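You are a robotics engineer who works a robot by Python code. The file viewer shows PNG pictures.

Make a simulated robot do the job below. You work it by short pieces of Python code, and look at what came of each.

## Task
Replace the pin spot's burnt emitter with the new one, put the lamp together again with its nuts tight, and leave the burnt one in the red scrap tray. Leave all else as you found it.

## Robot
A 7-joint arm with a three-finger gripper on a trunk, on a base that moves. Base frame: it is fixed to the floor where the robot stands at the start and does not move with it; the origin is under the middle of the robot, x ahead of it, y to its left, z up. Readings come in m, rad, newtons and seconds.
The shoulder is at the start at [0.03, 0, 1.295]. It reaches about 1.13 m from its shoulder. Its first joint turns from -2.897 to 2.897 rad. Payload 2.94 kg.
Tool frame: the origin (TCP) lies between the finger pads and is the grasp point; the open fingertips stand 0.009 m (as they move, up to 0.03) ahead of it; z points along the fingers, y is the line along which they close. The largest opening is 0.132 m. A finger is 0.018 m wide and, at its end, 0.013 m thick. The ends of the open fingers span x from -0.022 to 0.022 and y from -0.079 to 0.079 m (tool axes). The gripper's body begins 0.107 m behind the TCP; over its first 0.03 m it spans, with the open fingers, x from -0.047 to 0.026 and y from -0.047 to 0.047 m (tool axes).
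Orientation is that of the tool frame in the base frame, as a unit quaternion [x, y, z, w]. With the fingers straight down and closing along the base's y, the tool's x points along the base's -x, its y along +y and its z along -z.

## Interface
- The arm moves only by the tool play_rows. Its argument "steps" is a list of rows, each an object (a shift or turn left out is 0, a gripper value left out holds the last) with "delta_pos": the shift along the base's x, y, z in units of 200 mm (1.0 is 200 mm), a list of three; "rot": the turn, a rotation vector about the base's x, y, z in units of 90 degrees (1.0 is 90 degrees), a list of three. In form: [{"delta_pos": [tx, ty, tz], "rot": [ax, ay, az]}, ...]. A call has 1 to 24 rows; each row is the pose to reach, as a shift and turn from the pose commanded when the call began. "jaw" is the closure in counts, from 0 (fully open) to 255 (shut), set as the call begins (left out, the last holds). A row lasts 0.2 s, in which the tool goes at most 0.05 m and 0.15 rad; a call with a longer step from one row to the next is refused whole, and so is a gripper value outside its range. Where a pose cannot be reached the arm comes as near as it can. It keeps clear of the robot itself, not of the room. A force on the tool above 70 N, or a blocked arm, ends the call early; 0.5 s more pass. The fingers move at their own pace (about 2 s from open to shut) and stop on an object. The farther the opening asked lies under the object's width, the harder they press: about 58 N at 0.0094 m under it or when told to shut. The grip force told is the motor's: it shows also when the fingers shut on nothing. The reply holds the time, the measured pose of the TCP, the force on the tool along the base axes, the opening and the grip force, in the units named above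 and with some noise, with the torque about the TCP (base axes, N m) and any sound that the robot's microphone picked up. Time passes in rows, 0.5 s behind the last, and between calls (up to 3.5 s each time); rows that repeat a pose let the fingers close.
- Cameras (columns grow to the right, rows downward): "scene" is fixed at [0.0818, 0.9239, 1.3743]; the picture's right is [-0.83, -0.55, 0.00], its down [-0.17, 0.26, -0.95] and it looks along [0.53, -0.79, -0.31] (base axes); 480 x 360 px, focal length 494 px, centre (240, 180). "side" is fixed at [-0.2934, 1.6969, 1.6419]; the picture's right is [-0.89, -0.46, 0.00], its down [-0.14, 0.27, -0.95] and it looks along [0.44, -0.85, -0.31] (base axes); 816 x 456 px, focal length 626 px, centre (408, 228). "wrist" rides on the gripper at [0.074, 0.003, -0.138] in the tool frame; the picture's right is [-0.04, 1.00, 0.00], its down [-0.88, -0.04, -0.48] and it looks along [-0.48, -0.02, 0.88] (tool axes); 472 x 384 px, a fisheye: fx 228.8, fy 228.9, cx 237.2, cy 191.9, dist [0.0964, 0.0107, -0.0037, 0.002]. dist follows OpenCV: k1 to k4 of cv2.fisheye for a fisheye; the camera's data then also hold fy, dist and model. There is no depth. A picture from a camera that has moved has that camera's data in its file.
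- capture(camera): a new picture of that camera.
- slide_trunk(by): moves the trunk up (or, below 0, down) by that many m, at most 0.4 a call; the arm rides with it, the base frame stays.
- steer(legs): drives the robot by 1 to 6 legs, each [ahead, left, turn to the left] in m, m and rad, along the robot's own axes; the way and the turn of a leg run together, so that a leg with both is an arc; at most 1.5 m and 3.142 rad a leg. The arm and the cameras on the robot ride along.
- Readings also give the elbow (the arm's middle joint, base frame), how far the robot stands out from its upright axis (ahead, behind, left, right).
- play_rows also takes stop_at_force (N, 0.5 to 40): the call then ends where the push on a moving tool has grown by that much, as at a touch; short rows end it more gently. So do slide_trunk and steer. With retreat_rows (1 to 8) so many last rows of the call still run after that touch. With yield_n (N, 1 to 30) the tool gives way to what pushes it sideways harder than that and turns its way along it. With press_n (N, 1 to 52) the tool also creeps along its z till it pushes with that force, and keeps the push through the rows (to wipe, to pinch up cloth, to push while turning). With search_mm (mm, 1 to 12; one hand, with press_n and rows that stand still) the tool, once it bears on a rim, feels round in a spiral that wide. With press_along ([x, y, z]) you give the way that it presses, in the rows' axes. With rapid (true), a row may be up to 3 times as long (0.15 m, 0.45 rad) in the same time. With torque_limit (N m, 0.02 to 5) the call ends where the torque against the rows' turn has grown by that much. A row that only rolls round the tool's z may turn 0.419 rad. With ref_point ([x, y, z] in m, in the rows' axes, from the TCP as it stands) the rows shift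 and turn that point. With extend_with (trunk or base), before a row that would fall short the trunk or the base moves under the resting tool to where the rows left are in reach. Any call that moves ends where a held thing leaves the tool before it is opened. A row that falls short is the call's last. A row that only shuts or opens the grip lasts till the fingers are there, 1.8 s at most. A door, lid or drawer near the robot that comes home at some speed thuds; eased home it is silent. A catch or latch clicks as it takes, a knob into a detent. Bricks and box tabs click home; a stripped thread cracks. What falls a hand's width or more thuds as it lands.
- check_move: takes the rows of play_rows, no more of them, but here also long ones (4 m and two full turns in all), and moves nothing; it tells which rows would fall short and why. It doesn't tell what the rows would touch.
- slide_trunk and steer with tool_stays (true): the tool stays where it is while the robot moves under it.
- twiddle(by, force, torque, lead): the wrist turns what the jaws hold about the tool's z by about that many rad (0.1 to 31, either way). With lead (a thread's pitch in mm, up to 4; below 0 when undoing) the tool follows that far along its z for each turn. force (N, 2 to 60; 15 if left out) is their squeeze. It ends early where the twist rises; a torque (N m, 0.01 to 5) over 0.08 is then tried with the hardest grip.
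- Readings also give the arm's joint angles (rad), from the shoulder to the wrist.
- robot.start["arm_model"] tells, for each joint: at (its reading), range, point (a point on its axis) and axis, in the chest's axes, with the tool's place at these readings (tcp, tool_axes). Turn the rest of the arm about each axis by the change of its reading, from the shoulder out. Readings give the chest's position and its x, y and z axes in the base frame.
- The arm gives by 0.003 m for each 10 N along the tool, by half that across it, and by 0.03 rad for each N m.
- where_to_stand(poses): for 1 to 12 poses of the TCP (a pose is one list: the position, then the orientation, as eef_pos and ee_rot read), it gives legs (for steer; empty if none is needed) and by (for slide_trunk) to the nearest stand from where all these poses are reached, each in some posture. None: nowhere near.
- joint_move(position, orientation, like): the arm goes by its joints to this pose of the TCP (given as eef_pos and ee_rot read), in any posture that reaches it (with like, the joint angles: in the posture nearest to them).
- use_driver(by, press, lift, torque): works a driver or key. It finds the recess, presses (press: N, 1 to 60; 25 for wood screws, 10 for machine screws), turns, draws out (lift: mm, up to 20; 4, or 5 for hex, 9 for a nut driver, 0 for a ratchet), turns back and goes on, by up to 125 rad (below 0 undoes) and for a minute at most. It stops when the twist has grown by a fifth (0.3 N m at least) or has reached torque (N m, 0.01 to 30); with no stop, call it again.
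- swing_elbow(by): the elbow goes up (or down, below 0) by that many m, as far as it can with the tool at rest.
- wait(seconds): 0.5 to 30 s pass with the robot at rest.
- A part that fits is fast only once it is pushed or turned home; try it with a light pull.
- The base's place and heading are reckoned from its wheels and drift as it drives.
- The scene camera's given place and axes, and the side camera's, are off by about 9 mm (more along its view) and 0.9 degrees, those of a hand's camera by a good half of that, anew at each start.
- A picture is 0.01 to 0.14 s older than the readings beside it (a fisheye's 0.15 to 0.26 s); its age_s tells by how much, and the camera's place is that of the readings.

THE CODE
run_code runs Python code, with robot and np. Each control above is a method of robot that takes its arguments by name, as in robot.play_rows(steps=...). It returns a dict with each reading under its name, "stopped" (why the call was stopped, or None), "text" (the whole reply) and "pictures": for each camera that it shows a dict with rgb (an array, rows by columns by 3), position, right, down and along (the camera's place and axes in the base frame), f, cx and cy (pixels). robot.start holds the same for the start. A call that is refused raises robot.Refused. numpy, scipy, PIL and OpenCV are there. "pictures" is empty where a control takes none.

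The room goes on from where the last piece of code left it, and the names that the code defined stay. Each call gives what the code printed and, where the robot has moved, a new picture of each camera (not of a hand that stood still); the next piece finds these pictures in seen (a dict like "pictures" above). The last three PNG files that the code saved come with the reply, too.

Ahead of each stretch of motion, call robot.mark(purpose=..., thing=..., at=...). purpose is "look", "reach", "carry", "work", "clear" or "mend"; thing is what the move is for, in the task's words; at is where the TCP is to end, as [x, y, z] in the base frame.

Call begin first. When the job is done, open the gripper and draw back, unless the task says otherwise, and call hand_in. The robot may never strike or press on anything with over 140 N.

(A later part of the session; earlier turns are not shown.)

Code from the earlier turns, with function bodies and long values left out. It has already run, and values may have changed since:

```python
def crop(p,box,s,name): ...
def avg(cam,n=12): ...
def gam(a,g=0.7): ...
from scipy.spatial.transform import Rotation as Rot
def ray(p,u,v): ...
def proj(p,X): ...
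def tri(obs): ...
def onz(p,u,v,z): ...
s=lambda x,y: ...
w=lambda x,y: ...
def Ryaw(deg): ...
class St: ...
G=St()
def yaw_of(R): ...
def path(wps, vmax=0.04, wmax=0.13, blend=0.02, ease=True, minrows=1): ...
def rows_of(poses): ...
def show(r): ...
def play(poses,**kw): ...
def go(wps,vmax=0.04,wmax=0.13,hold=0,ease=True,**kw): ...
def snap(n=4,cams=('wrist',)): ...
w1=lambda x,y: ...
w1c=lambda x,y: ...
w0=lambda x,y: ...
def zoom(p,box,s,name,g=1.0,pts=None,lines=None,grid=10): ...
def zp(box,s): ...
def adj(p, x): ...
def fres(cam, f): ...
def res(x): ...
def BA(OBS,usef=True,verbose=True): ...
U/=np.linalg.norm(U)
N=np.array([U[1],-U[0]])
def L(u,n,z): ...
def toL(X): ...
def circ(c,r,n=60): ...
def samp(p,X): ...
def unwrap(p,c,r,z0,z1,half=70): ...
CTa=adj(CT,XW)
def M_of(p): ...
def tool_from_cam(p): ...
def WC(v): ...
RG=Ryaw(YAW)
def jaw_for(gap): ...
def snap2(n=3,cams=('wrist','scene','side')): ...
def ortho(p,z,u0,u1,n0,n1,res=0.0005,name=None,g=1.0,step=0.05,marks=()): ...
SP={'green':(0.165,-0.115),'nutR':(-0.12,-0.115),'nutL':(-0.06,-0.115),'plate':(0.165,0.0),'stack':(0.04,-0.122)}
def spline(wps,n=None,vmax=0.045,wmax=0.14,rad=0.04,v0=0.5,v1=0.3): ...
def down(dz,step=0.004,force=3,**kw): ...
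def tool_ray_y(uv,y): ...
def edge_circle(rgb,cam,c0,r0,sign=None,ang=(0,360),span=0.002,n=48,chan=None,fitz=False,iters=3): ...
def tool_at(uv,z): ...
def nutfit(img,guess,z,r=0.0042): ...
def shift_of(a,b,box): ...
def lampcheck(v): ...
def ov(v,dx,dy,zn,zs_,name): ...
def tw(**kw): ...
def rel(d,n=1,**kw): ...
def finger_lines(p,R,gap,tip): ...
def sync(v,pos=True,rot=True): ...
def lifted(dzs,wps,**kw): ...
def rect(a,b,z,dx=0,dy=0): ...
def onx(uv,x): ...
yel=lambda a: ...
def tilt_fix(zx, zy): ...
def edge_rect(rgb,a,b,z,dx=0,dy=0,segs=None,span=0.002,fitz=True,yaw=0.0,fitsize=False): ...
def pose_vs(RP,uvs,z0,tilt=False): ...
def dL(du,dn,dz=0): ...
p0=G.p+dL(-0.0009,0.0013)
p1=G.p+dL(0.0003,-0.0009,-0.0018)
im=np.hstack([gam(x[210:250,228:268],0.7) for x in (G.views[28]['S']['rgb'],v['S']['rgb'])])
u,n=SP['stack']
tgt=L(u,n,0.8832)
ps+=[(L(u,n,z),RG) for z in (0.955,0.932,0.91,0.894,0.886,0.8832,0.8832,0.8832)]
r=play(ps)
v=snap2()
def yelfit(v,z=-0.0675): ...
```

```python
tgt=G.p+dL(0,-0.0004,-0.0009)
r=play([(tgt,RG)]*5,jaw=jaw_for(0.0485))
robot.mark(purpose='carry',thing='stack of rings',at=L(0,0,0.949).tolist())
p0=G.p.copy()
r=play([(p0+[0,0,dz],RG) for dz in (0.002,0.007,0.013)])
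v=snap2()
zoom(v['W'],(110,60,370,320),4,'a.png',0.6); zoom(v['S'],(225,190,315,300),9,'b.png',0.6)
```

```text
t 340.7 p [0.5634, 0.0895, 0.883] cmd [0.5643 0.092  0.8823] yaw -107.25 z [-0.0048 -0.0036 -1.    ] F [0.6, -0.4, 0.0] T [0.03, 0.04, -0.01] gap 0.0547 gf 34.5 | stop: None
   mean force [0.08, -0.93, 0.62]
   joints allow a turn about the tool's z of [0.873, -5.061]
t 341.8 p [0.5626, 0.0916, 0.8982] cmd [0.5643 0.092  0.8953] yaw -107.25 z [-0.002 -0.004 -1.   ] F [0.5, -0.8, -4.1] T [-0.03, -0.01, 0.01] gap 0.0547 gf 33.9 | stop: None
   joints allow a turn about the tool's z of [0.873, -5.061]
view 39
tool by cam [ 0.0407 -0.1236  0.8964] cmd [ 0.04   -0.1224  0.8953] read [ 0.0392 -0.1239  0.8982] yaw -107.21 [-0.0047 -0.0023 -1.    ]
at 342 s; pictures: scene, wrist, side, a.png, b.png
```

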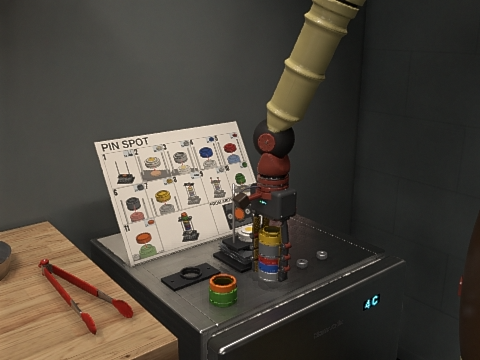

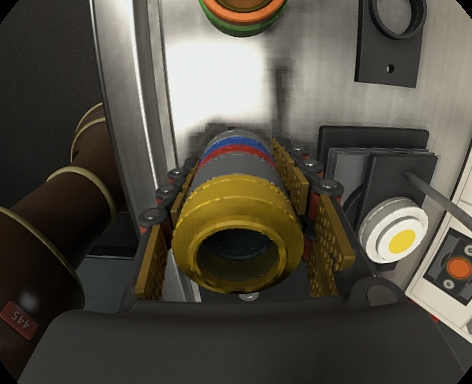

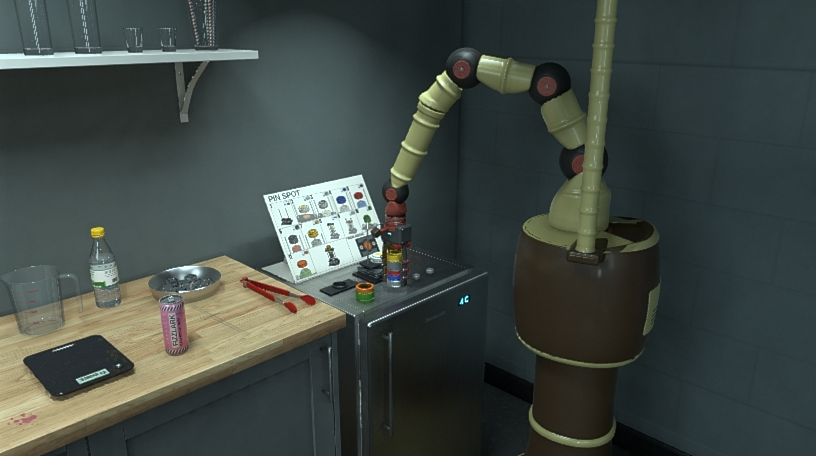

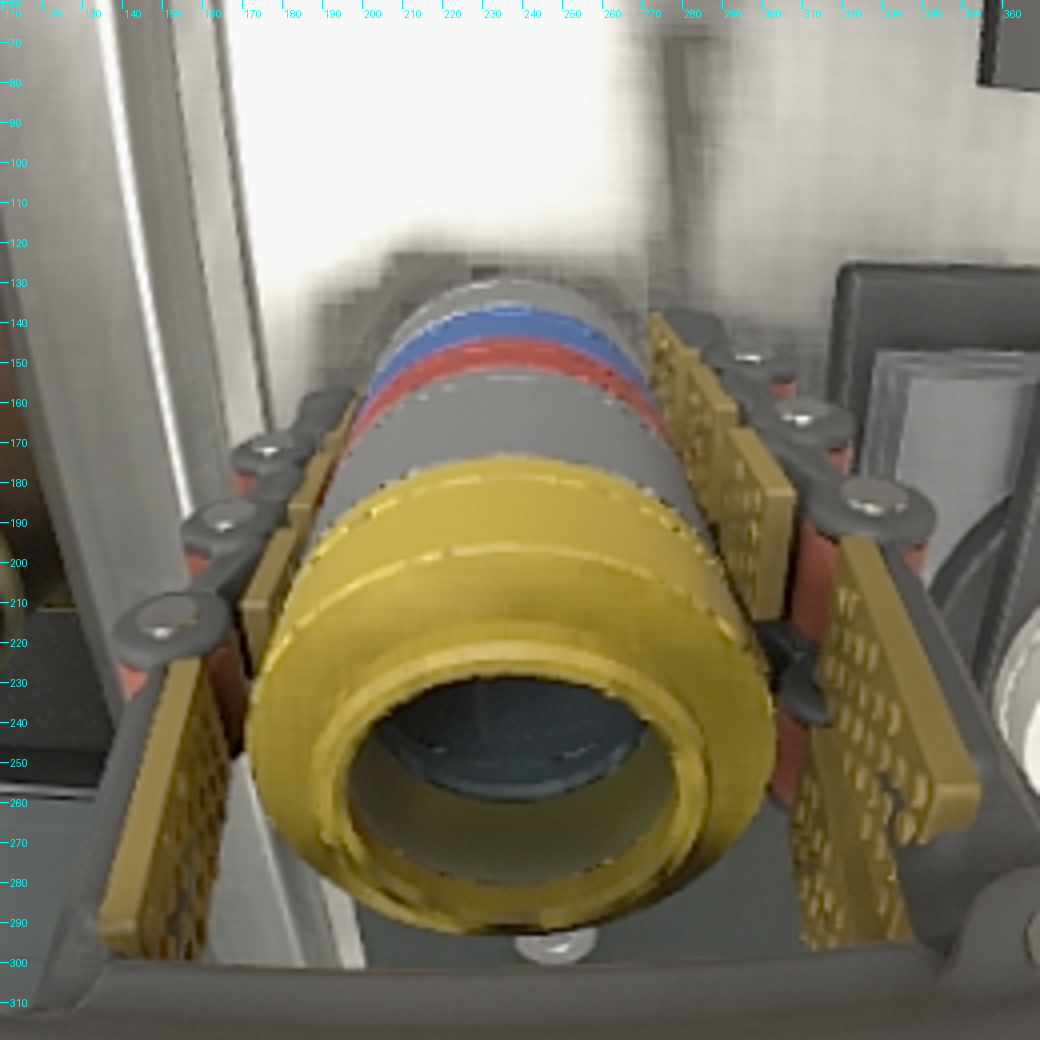

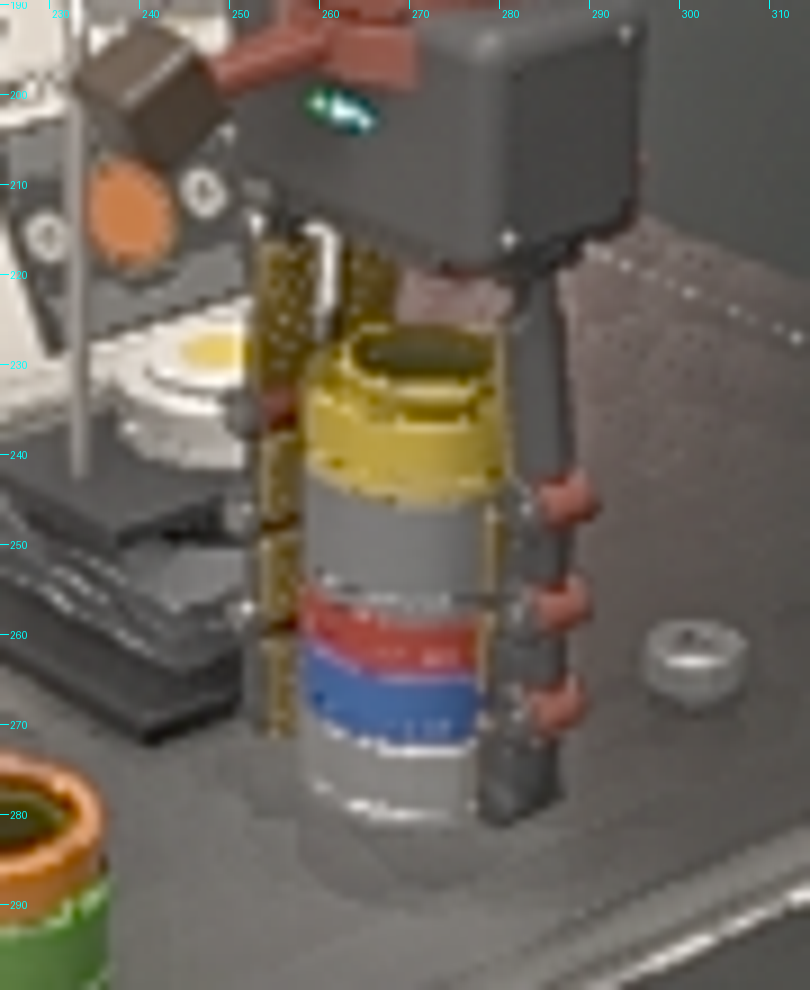

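```python
hov=L(-0.0003,0.0005,0.961)
ps=spline([(L(u,n,0.968),RG),(L(0,-0.078,0.974),RG),(L(-0.0003,0.0005,0.972),RG),(hov,RG)],v0=0.4,v1=0.12,vmax=0.026,rad=0.028)
print(len(ps)); r=play(ps+[ps[-1]]*3)
v=snap2()
zoom(v['W'],(150,60,330,200),7,'a.png',0.6); zoom(G.vstack['W'],(150,60,330,200),7,'b.png',0.6); zoom(v['S'],(205,160,295,260),10,'c.png',0.6)
```

```text
11
t 344.6 p [0.6676, 0.0158, 0.9623] cmd [0.6694 0.0166 0.961 ] yaw -107.25 z [-0.002 -0.004 -1.   ] F [-0.3, 0.2, -4.0] T [0.01, 0.01, 0.02] gap 0.0547 gf 34.1 | stop: None
   mean force [-0.07, 0.2, -5.01]
   joints allow a turn about the tool's z of [1.047, -4.887]
view 40
tool by cam [ 0.0011 -0.0008  0.9624] cmd [-0.0003  0.0005  0.961 ] read [-0.0016 -0.001   0.9623] yaw -107.14 [-0.0047 -0.0032 -1.    ]
at 345 s; pictures: scene, wrist, side, a.png, b.png, c.png
```

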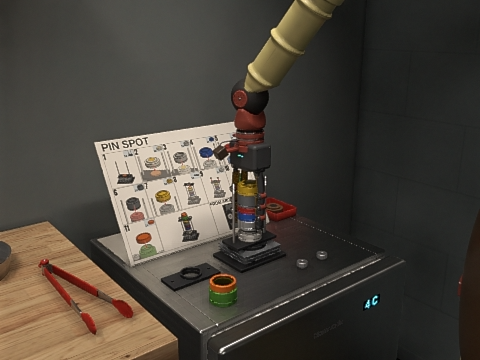

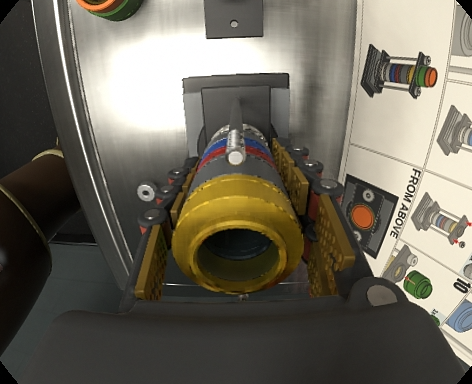

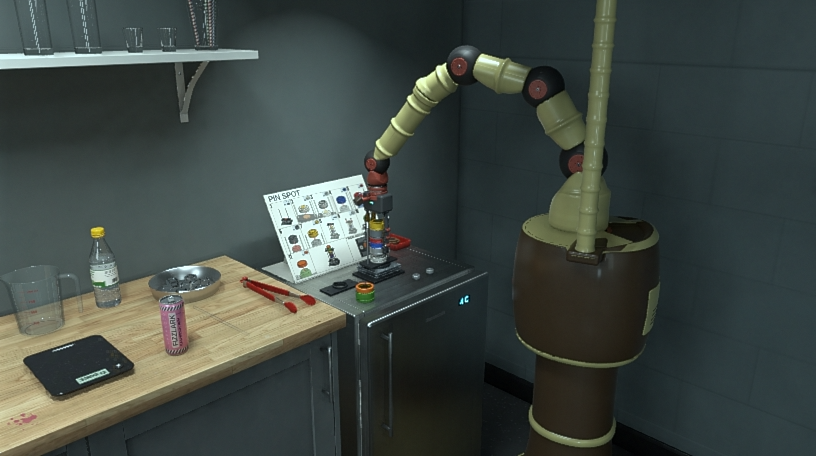

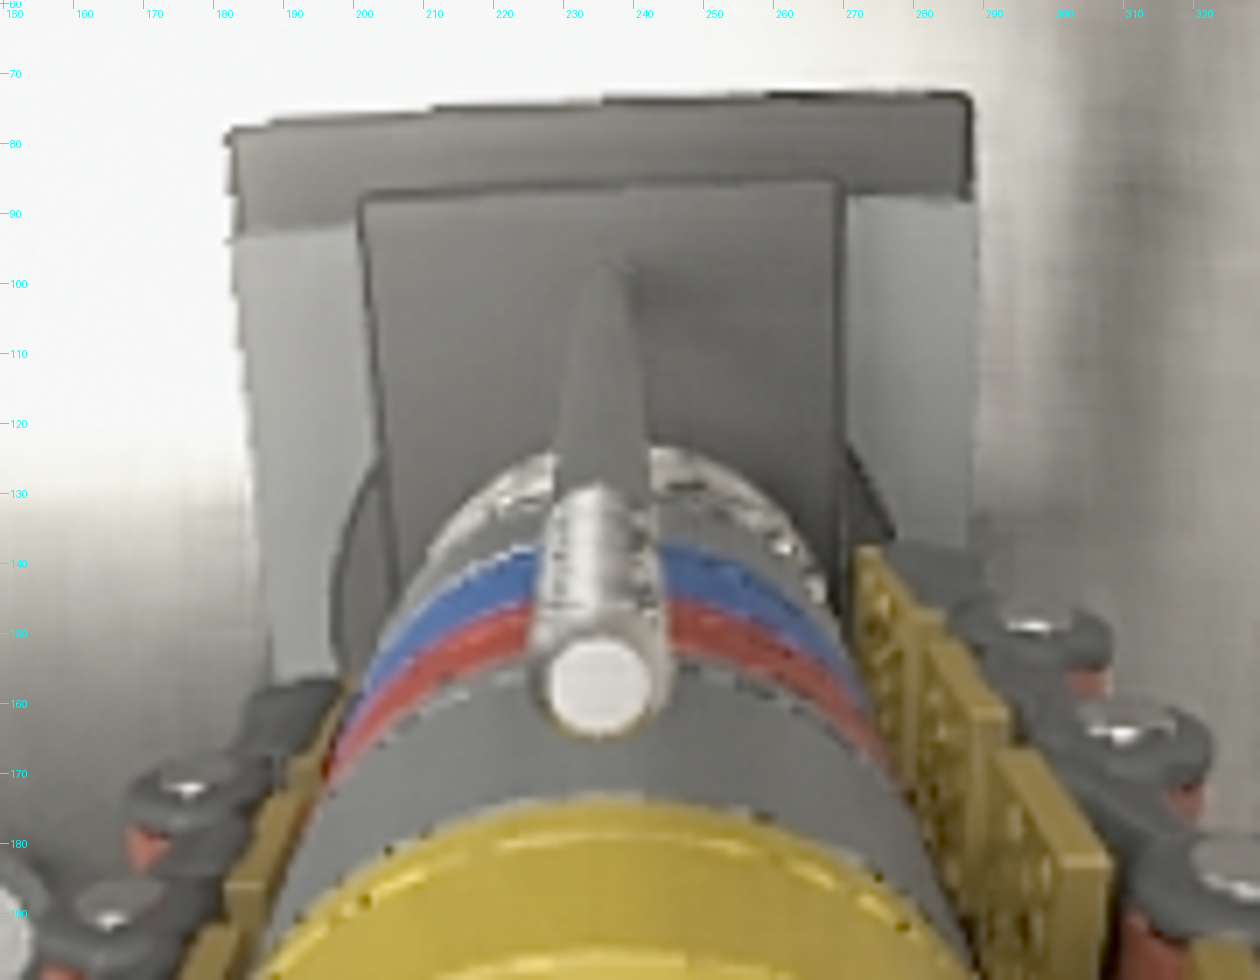

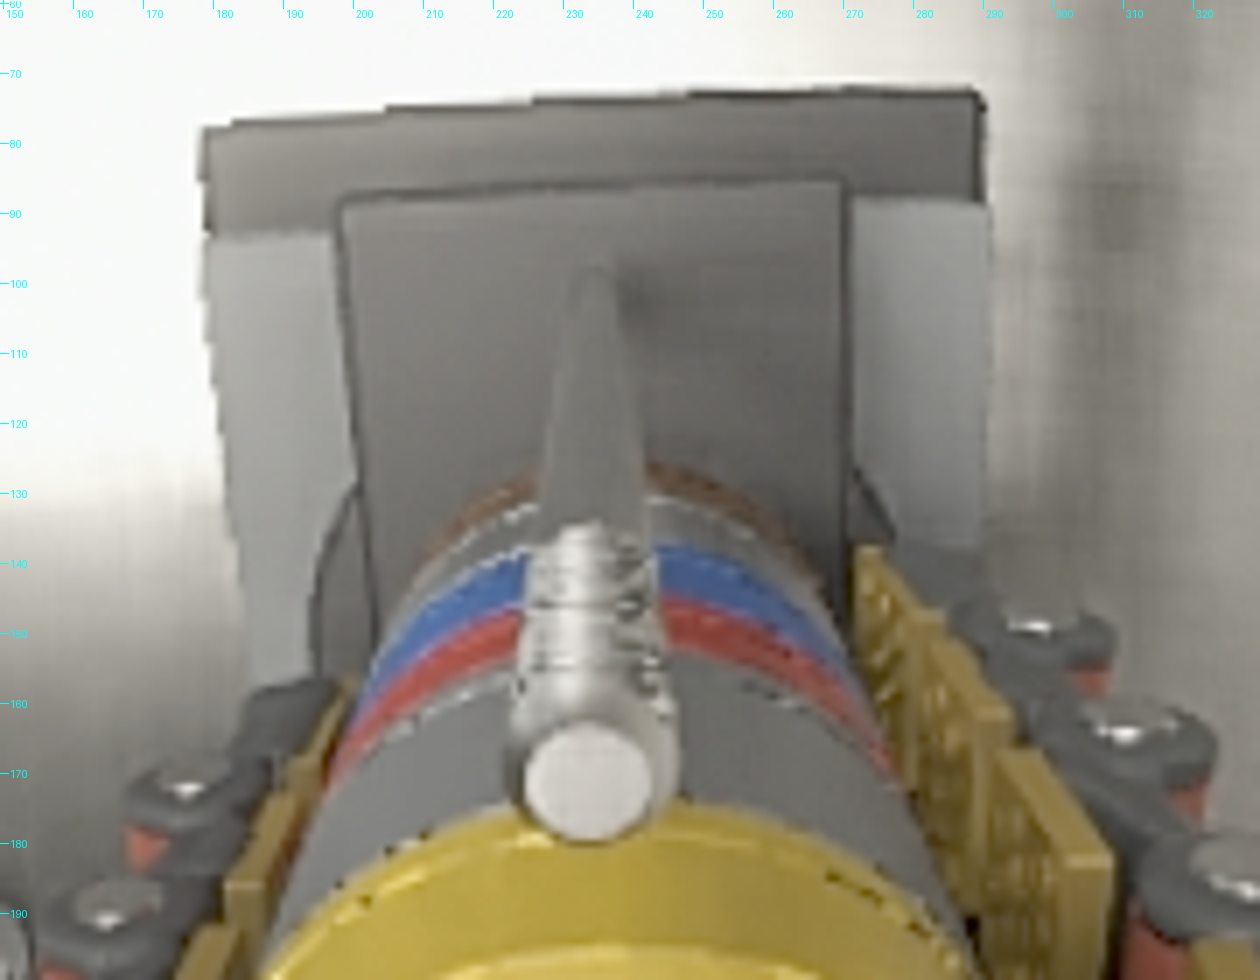

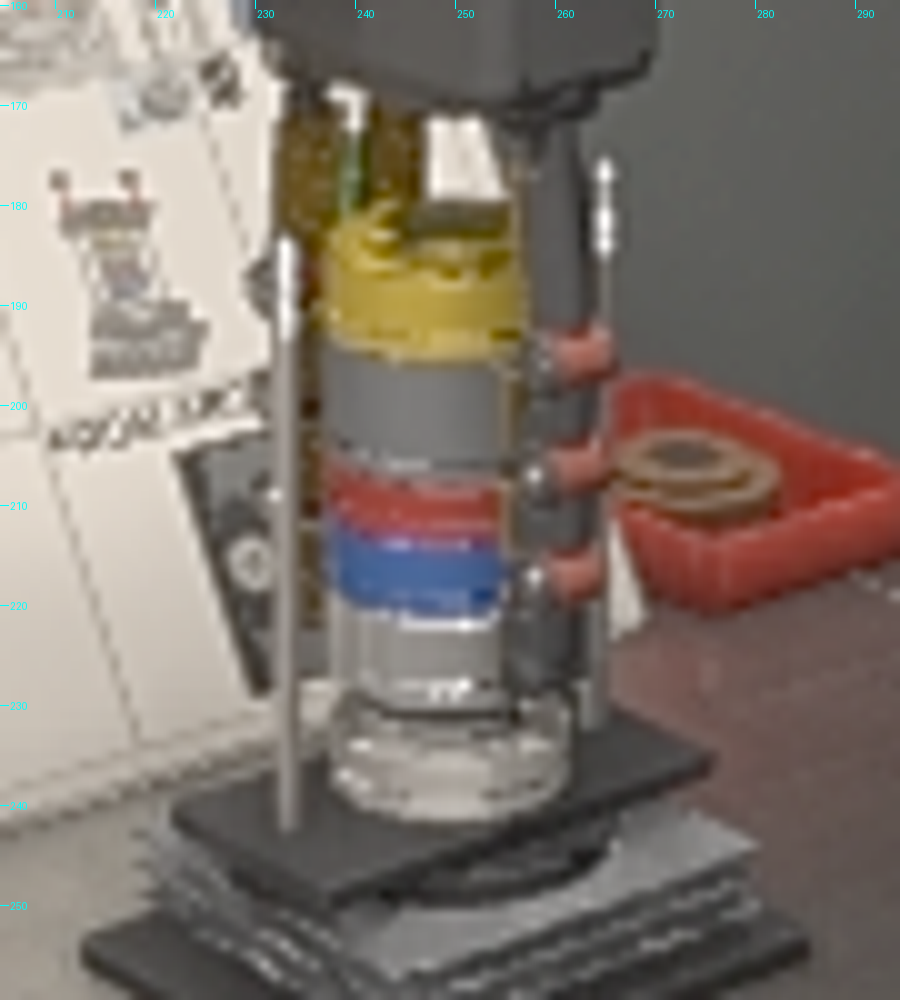

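```python
print(G.p,toL(G.p),len(G.views),G.last['time'])
zz=zp((150,60),7)
RS=np.array([tool_at(zz(338,197),0.052),tool_at(zz(845,176),0.052),tool_at(zz(202,128),0.0947),tool_at(zz(984,90),0.0947),tool_at(zz(587,782),-0.089)]); print(RS)
x_,f_=pose_vs(RS,[zz(360,195),zz(840,175),zz(228,130),zz(972,92),zz(598,687)],0.0125); print(x_,f_)
print('seat in tool',Rot.from_rotvec(x_[3:]).apply([0,0,0.0355])+x_[:3])
blue=lambda a:a[...,2]-a[...,0]
for vv in (G.vstack,G.views[26],G.views[39],G.views[40]):
    img=vv['wrist']['rgb']; print([round(float(proj(CTa,tool_at((235,130),0.03))[0,0]),1)],[ (x,float(np.argmax(np.gradient(blue(img.astype(float))[125:165,x]))+125)) for x in (215,220,250,258)])
```

```text
[0.6694 0.0166 0.961 ] [-0.0003  0.0005  0.961 ] 41 344.6
[[ 0.0596 -0.029   0.052 ]
 [ 0.0596  0.0288  0.052 ]
 [ 0.069  -0.0541  0.0947]
 [ 0.0699  0.0544  0.0947]
 [ 0.0454 -0.0001 -0.089 ]]
[-0.0005  0.0008  0.0116 -0.0036  0.0019 -0.0025] [-0.04  0.11 -0.23  0.04 -0.12 -0.06  0.17  0.03  0.07 -0.05 -0.14 -0.36  0.19]
seat in tool [-0.0005  0.0009  0.0471]
[235.0] [(215, 156.0), (220, 154.0), (250, 153.0), (258, 155.0)]
[235.0] [(215, 156.0), (220, 154.0), (250, 153.0), (258, 155.0)]
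[235.0] [(215, 156.0), (220, 154.0), (250, 153.0), (258, 156.0)]
[235.0] [(215, 156.0), (220, 154.0), (250, 153.0), (258, 156.0)]
at 345 s; pictures: none, as the robot has not moved
```

```python
p0=G.p+dL(-0.001,0.0006)
r=play([(p0+[0,0,-dz],RG) for dz in (0.002,0.004,0.007,0.010,0.0125,0.015,0.0175)],stop_at_force=9)
if r['stopped']: G.p[:2]=p0[:2]; G.R=RG
v=snap2()
zoom(v['W'],(150,60,330,200),7,'a.png',0.6)
im=np.hstack([gam(x[170:255,222:277],0.7) for x in (G.vstack['S']['rgb'],v['S']['rgb'])]); zoom(im,(0,0,110,85),12,'b.png',grid=5)
```

```text
t 346.9 p [0.6686, 0.0149, 0.9495] cmd [0.6686 0.0149 0.9495] yaw -107.25 z [-0.0048 -0.0036 -1.    ] F [0.2, -0.3, -3.2] T [0.02, 0.08, 0.02] gap 0.0547 gf 34.1 | stop: stopped in row 7: the force on the tool changed by as much as was asked; the commanded pose now lies on the row's line, as far along as the tool got
   joints allow a turn about the tool's z of [1.047, -4.887]
   stopped in row 7 the force on the tool changed by as much as was asked; the commanded pose now lies on the row's line, as far along as the tool got
view 41
tool by cam [0.0003 0.0005 0.9496] cmd [-0.0013  0.0011  0.9495] read [-0.0022  0.0002  0.9495] yaw -107.04 [-0.0042 -0.0013 -1.    ]
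at 347 s; pictures: scene, wrist, side, a.png, b.png
```

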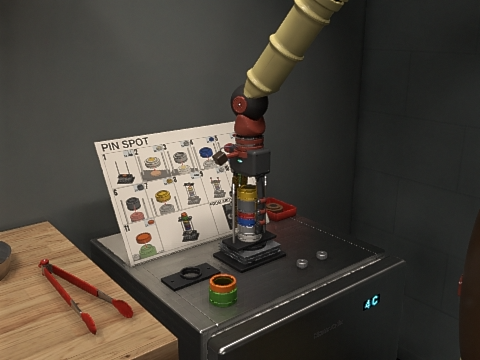

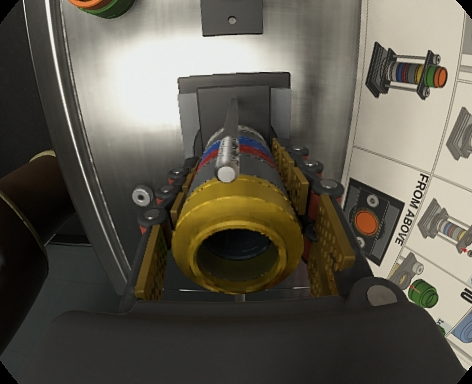

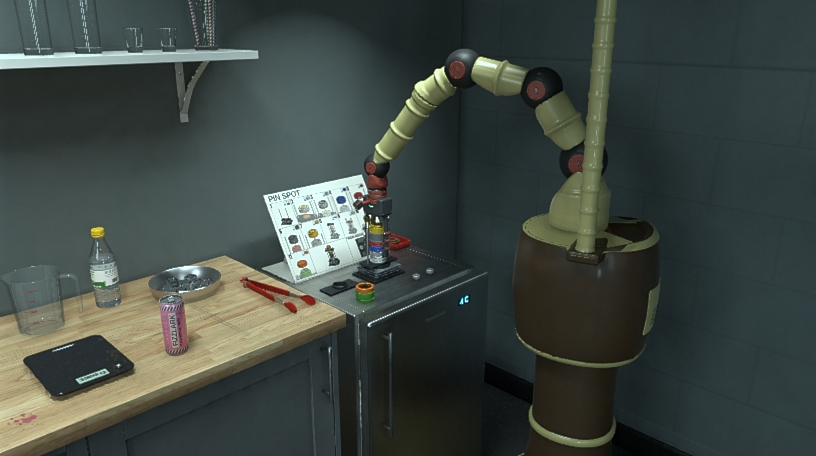

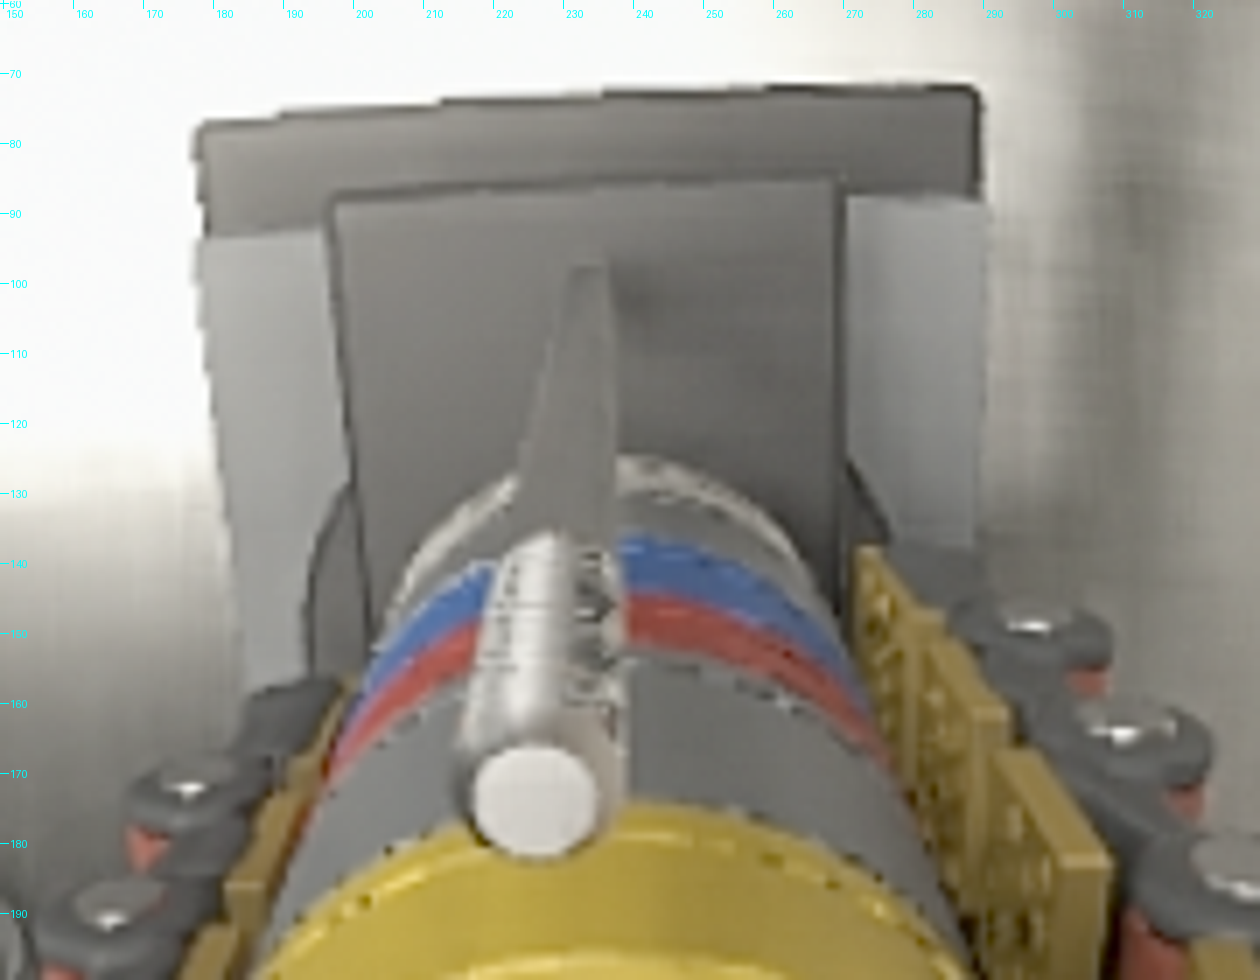

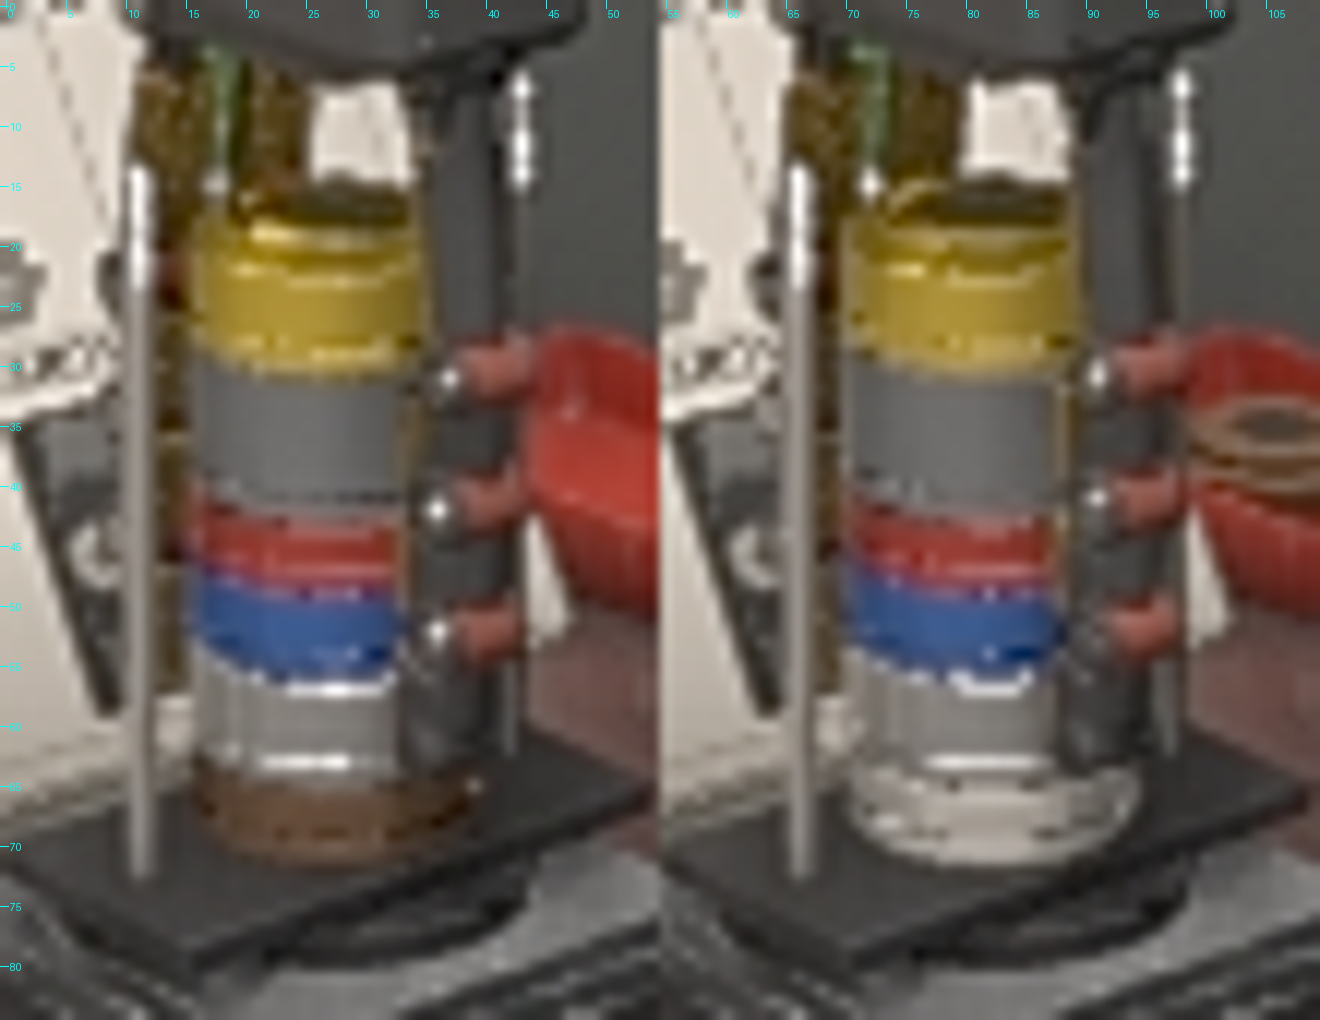

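```python
tilt_fix(-0.0035,-0.0025)
robot.mark(purpose='clear',thing='stack of rings',at=L(0,0,1.10).tolist())
p1=G.p+dL(0,-0.0003,-0.0006)
r=play([(p1,RG)]*3,jaw=jaw_for(0.076))
u,n=SP['plate']; tgt=L(u,n,0.893)
robot.mark(purpose='reach',thing='top plate',at=tgt.tolist())
ps=spline([(np.r_[G.p[:2],1.112],RG),(L(u,n,1.105),RG),(tgt,RG)],v0=0.25,v1=0.12,vmax=0.042,rad=0.035)
print(len(ps)); r=play(ps+[ps[-1]]*2)
v=snap2()
img=v['wrist']['rgb']
print('ref hole',edge_circle(G.views[23]['wrist']['rgb'],CTa,[0.0473,0,0.0255],0.0037,sign=-1,span=0.0015))
for z in (0.039,0.040,0.041): print(edge_circle(img,CTa,[0.0473,0,z],0.0037,sign=-1,span=0.003))
zoom(v['W'],(175,70,305,250),6,'a.png',0.6,lines=[proj(CTa,rect(0.06,0.0287,0.04))])
im=np.hstack([gam(x[170:255,222:277],0.7) for x in (G.views[23]['S']['rgb'],v['S']['rgb'])]); zoom(im,(0,0,110,85),12,'b.png',grid=5)
```

```text
t 347.8 p [0.668, 0.0148, 0.9489] cmd [0.6694 0.0156 0.9489] yaw -107.25 z [ 0.0012 -0.0016 -1.    ] F [-0.4, 0.3, 0.5] T [0.0, -0.01, 0.01] gap 0.076 gf 0.0 | stop: None
   mean force [0.23, -0.24, -0.13]
   joints allow a turn about the tool's z of [1.047, -4.887]
16
t 351.9 p [0.7167, 0.1739, 0.8928] cmd [0.7185 0.1745 0.893 ] yaw -107.25 z [ 0.0012 -0.0016 -1.    ] F [-0.6, 0.8, 0.0] T [-0.02, -0.07, -0.01] gap 0.076 gf 0.1 | stop: None
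   mean force [0.3, 0.24, 0.05]
   joints allow a turn about the tool's z of [0.873, -5.061]
view 42
tool by cam [ 0.1669 -0.0014  0.8924] cmd [0.165 0.    0.893] read [ 0.1639 -0.0016  0.8928] yaw -107.19 [-0.0014  0.0001 -1.    ]
ref hole (array([ 0.0468, -0.0003,  0.0255]), np.float64(0.0033327937187683926), np.float64(4.1468844193790844e-05), 48)
(array([ 0.0473, -0.    ,  0.039 ]), np.float64(0.0033166175917604783), np.float64(4.4263196535654836e-05), 48)
(array([ 0.0471, -0.    ,  0.04  ]), np.float64(0.0033352304041758788), np.float64(4.4476904596356696e-05), 48)
(array([ 0.047, -0.   ,  0.041]), np.float64(0.0033538716461961496), np.float64(4.472449255859211e-05), 48)
at 352 s; pictures: scene, wrist, side, a.png, b.png
```

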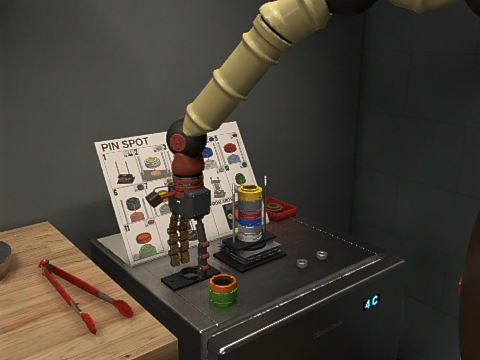

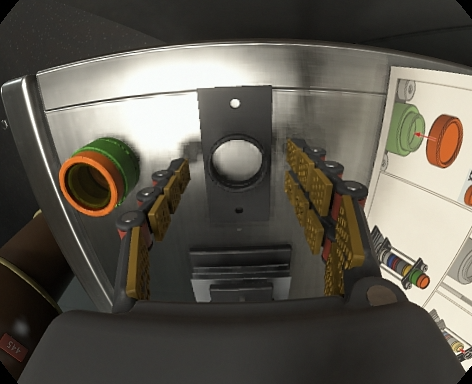

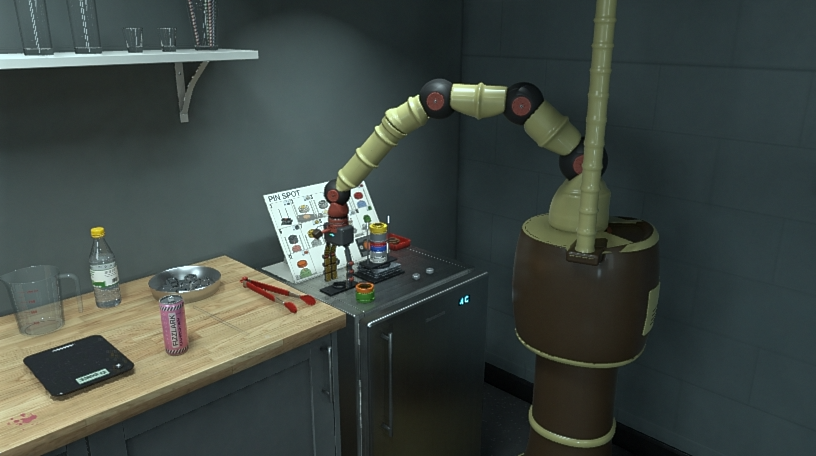

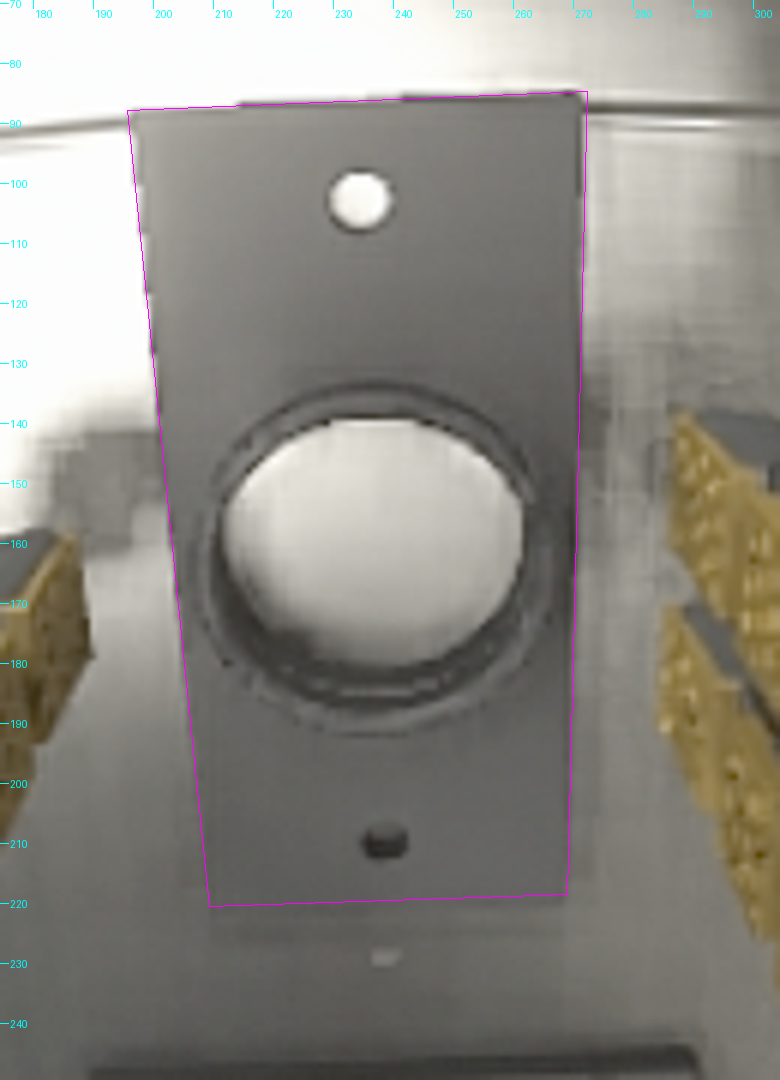

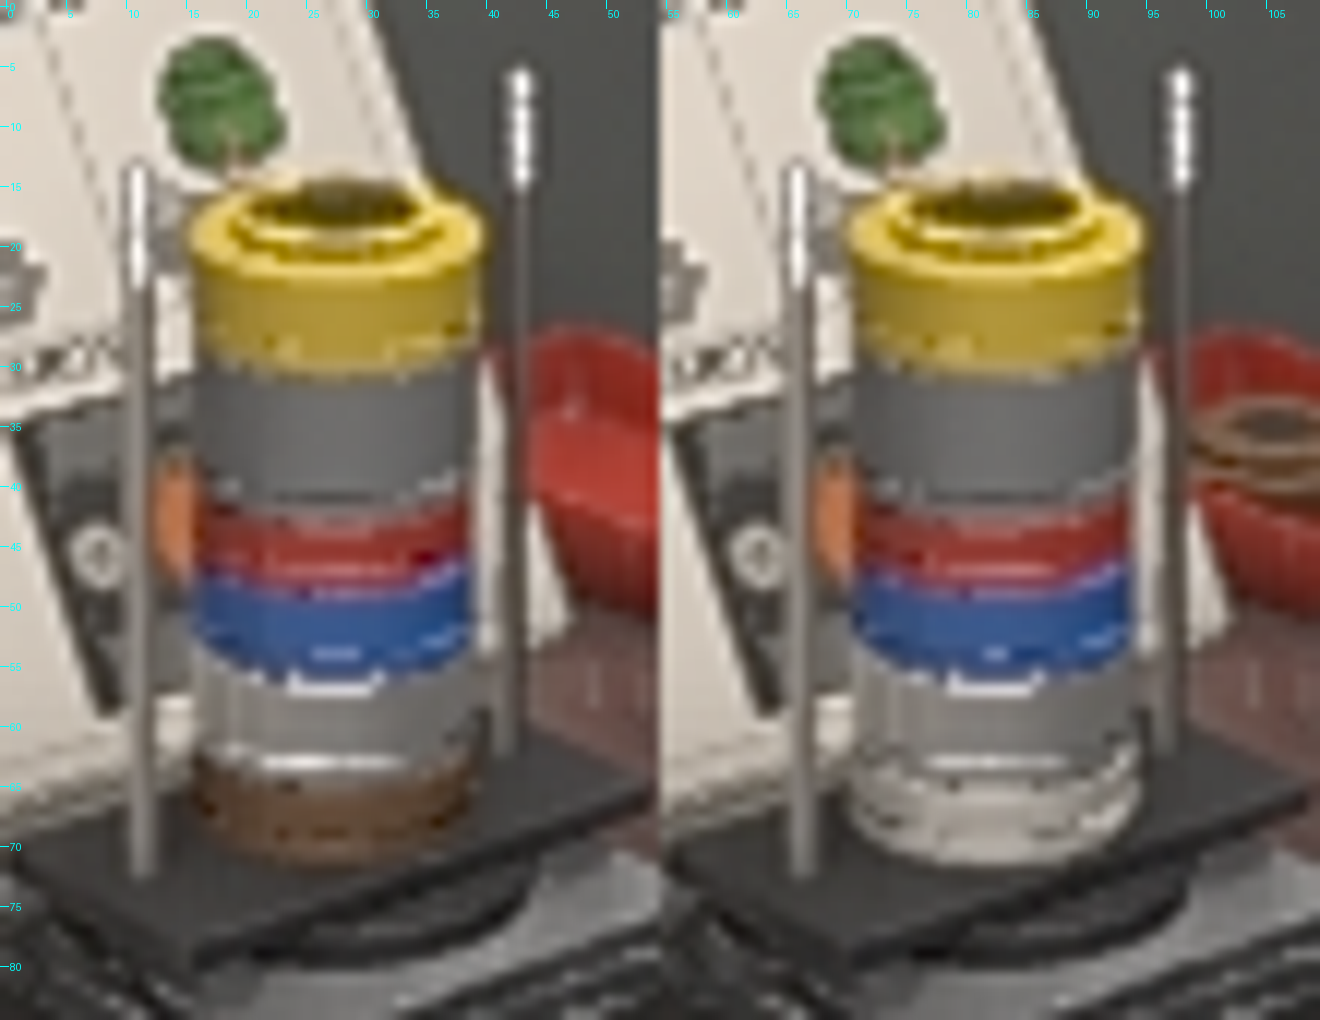

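```python
tgt=G.p+dL(0.0003,0.0002,-0.0137)
robot.mark(purpose='reach',thing='top plate',at=tgt.tolist())
r=play([(np.r_[tgt[:2],tgt[2]+dz],RG) for dz in (0.007,0.002,0)])
r=play([(G.p,G.R)],jaw=jaw_for(0.052))
v=snap2(); print(edge_circle(v['wrist']['rgb'],CTa,[0.0473,0,0.0255],0.0037,sign=-1,span=0.0015)); G.vpl2=v
zoom(v['W'],(175,70,305,250),6,'a.png',0.6)
```

```text
t 352.7 p [0.7174, 0.1757, 0.8778] cmd [0.7188 0.1747 0.8793] yaw -107.25 z [ 0.0012 -0.0016 -1.    ] F [0.9, 0.1, -0.3] T [0.0, 0.01, 0.05] gap 0.076 gf 0.0 | stop: None
   joints allow a turn about the tool's z of [0.873, -5.061]
t 353.9 p [0.7176, 0.1743, 0.8795] cmd [0.7188 0.1747 0.8793] yaw -107.25 z [ 0.  0. -1.] F [-1.9, -1.3, 4.1] T [-0.04, -0.12, -0.04] gap 0.0555 gf 24.5 | stop: None
   mean force [-0.46, 0.28, 1.43]
   joints allow a turn about the tool's z of [0.873, -5.061]
view 43
tool by cam [ 0.1663 -0.0006  0.8796] cmd [0.1653 0.0002 0.8793] read [ 0.1646 -0.0008  0.8795] yaw -107.25 [ 0.0008 -0.0008 -1.    ]
(array([ 0.0463, -0.0001,  0.0255]), np.float64(0.0033003414742440187), np.float64(7.712333549273918e-05), 48)
at 354 s; pictures: scene, wrist, side, a.png
```

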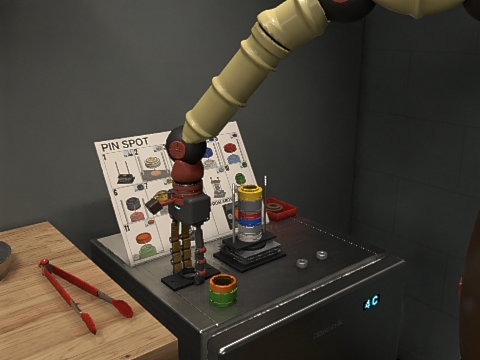

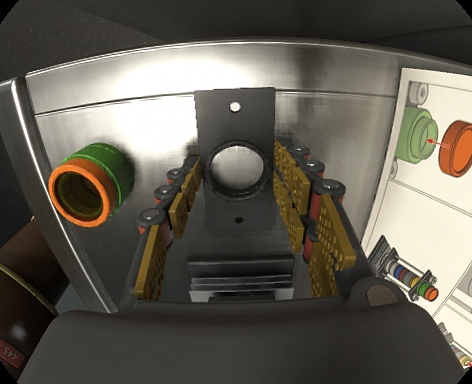

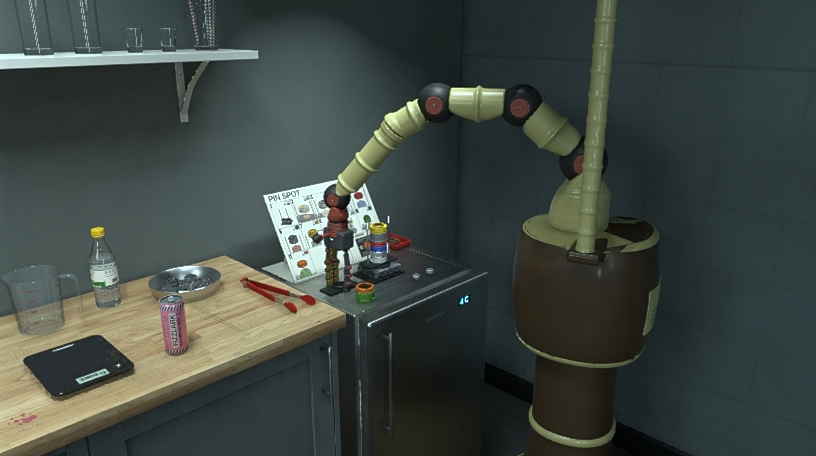

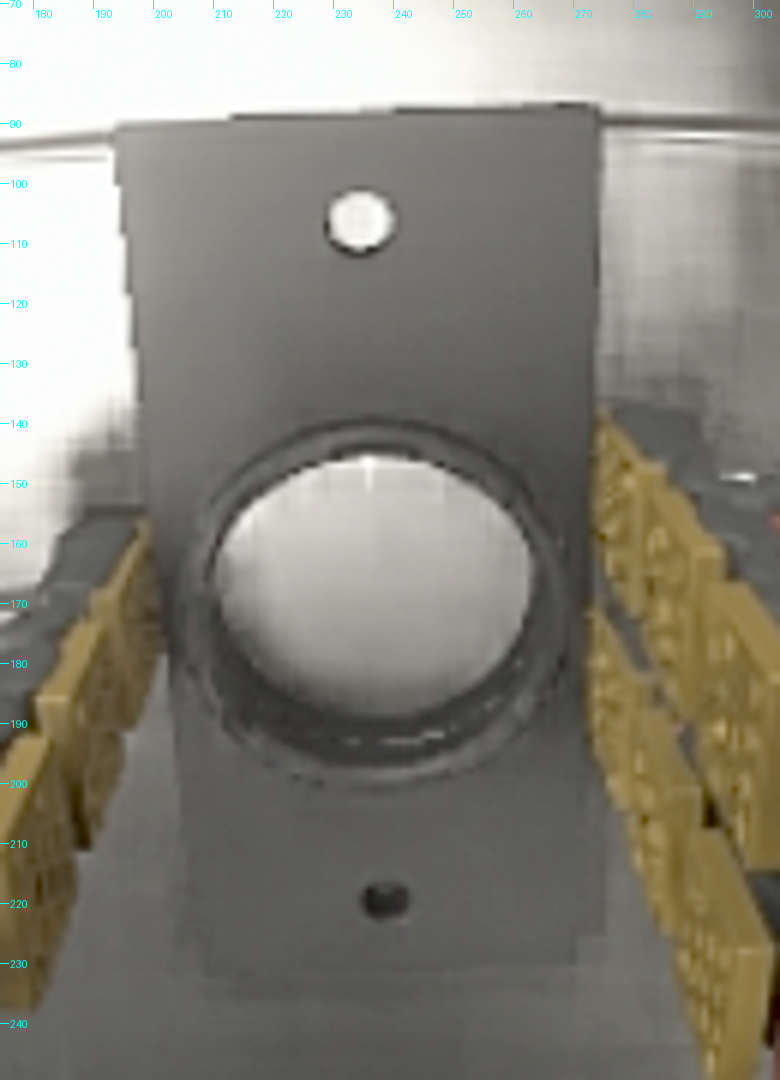

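```python
hov=L(-0.0003,0.0,1.0765)
robot.mark(purpose='carry',thing='top plate',at=L(-0.0003,0,1.05).tolist())
ps=spline([(np.r_[G.p[:2],1.098],RG),(L(-0.0003,0,1.095),RG),(hov,RG)],v0=0.2,v1=0.1,vmax=0.04,rad=0.035)
print(len(ps)); r=play(ps+[ps[-1]]*3)
v=snap2(5)
zoom(v['W'],(190,65,280,125),14,'a.png',0.7); zoom(G.vplate['W'],(190,65,280,125),14,'b.png',0.7); zoom(v['S'],(215,155,285,205),14,'c.png',0.6)
```

```text
13
t 357.3 p [0.6671, 0.0147, 1.0739] cmd [0.6689 0.0168 1.0765] yaw -107.25 z [ 0.  0. -1.] F [-0.6, 0.3, -1.3] T [-0.02, 0.01, -0.01] gap 0.0555 gf 24.4 | stop: None
   mean force [-0.3, 0.31, -1.23]
   joints allow a turn about the tool's z of [1.047, -4.887]
view 44
tool by cam [-0.     -0.001   1.0743] cmd [-0.0003  0.      1.0765] read [-0.0028 -0.0011  1.0739] yaw -107.11 [-0.0016  0.0003 -1.    ]
at 357 s; pictures: scene, wrist, side, a.png, b.png, c.png
```

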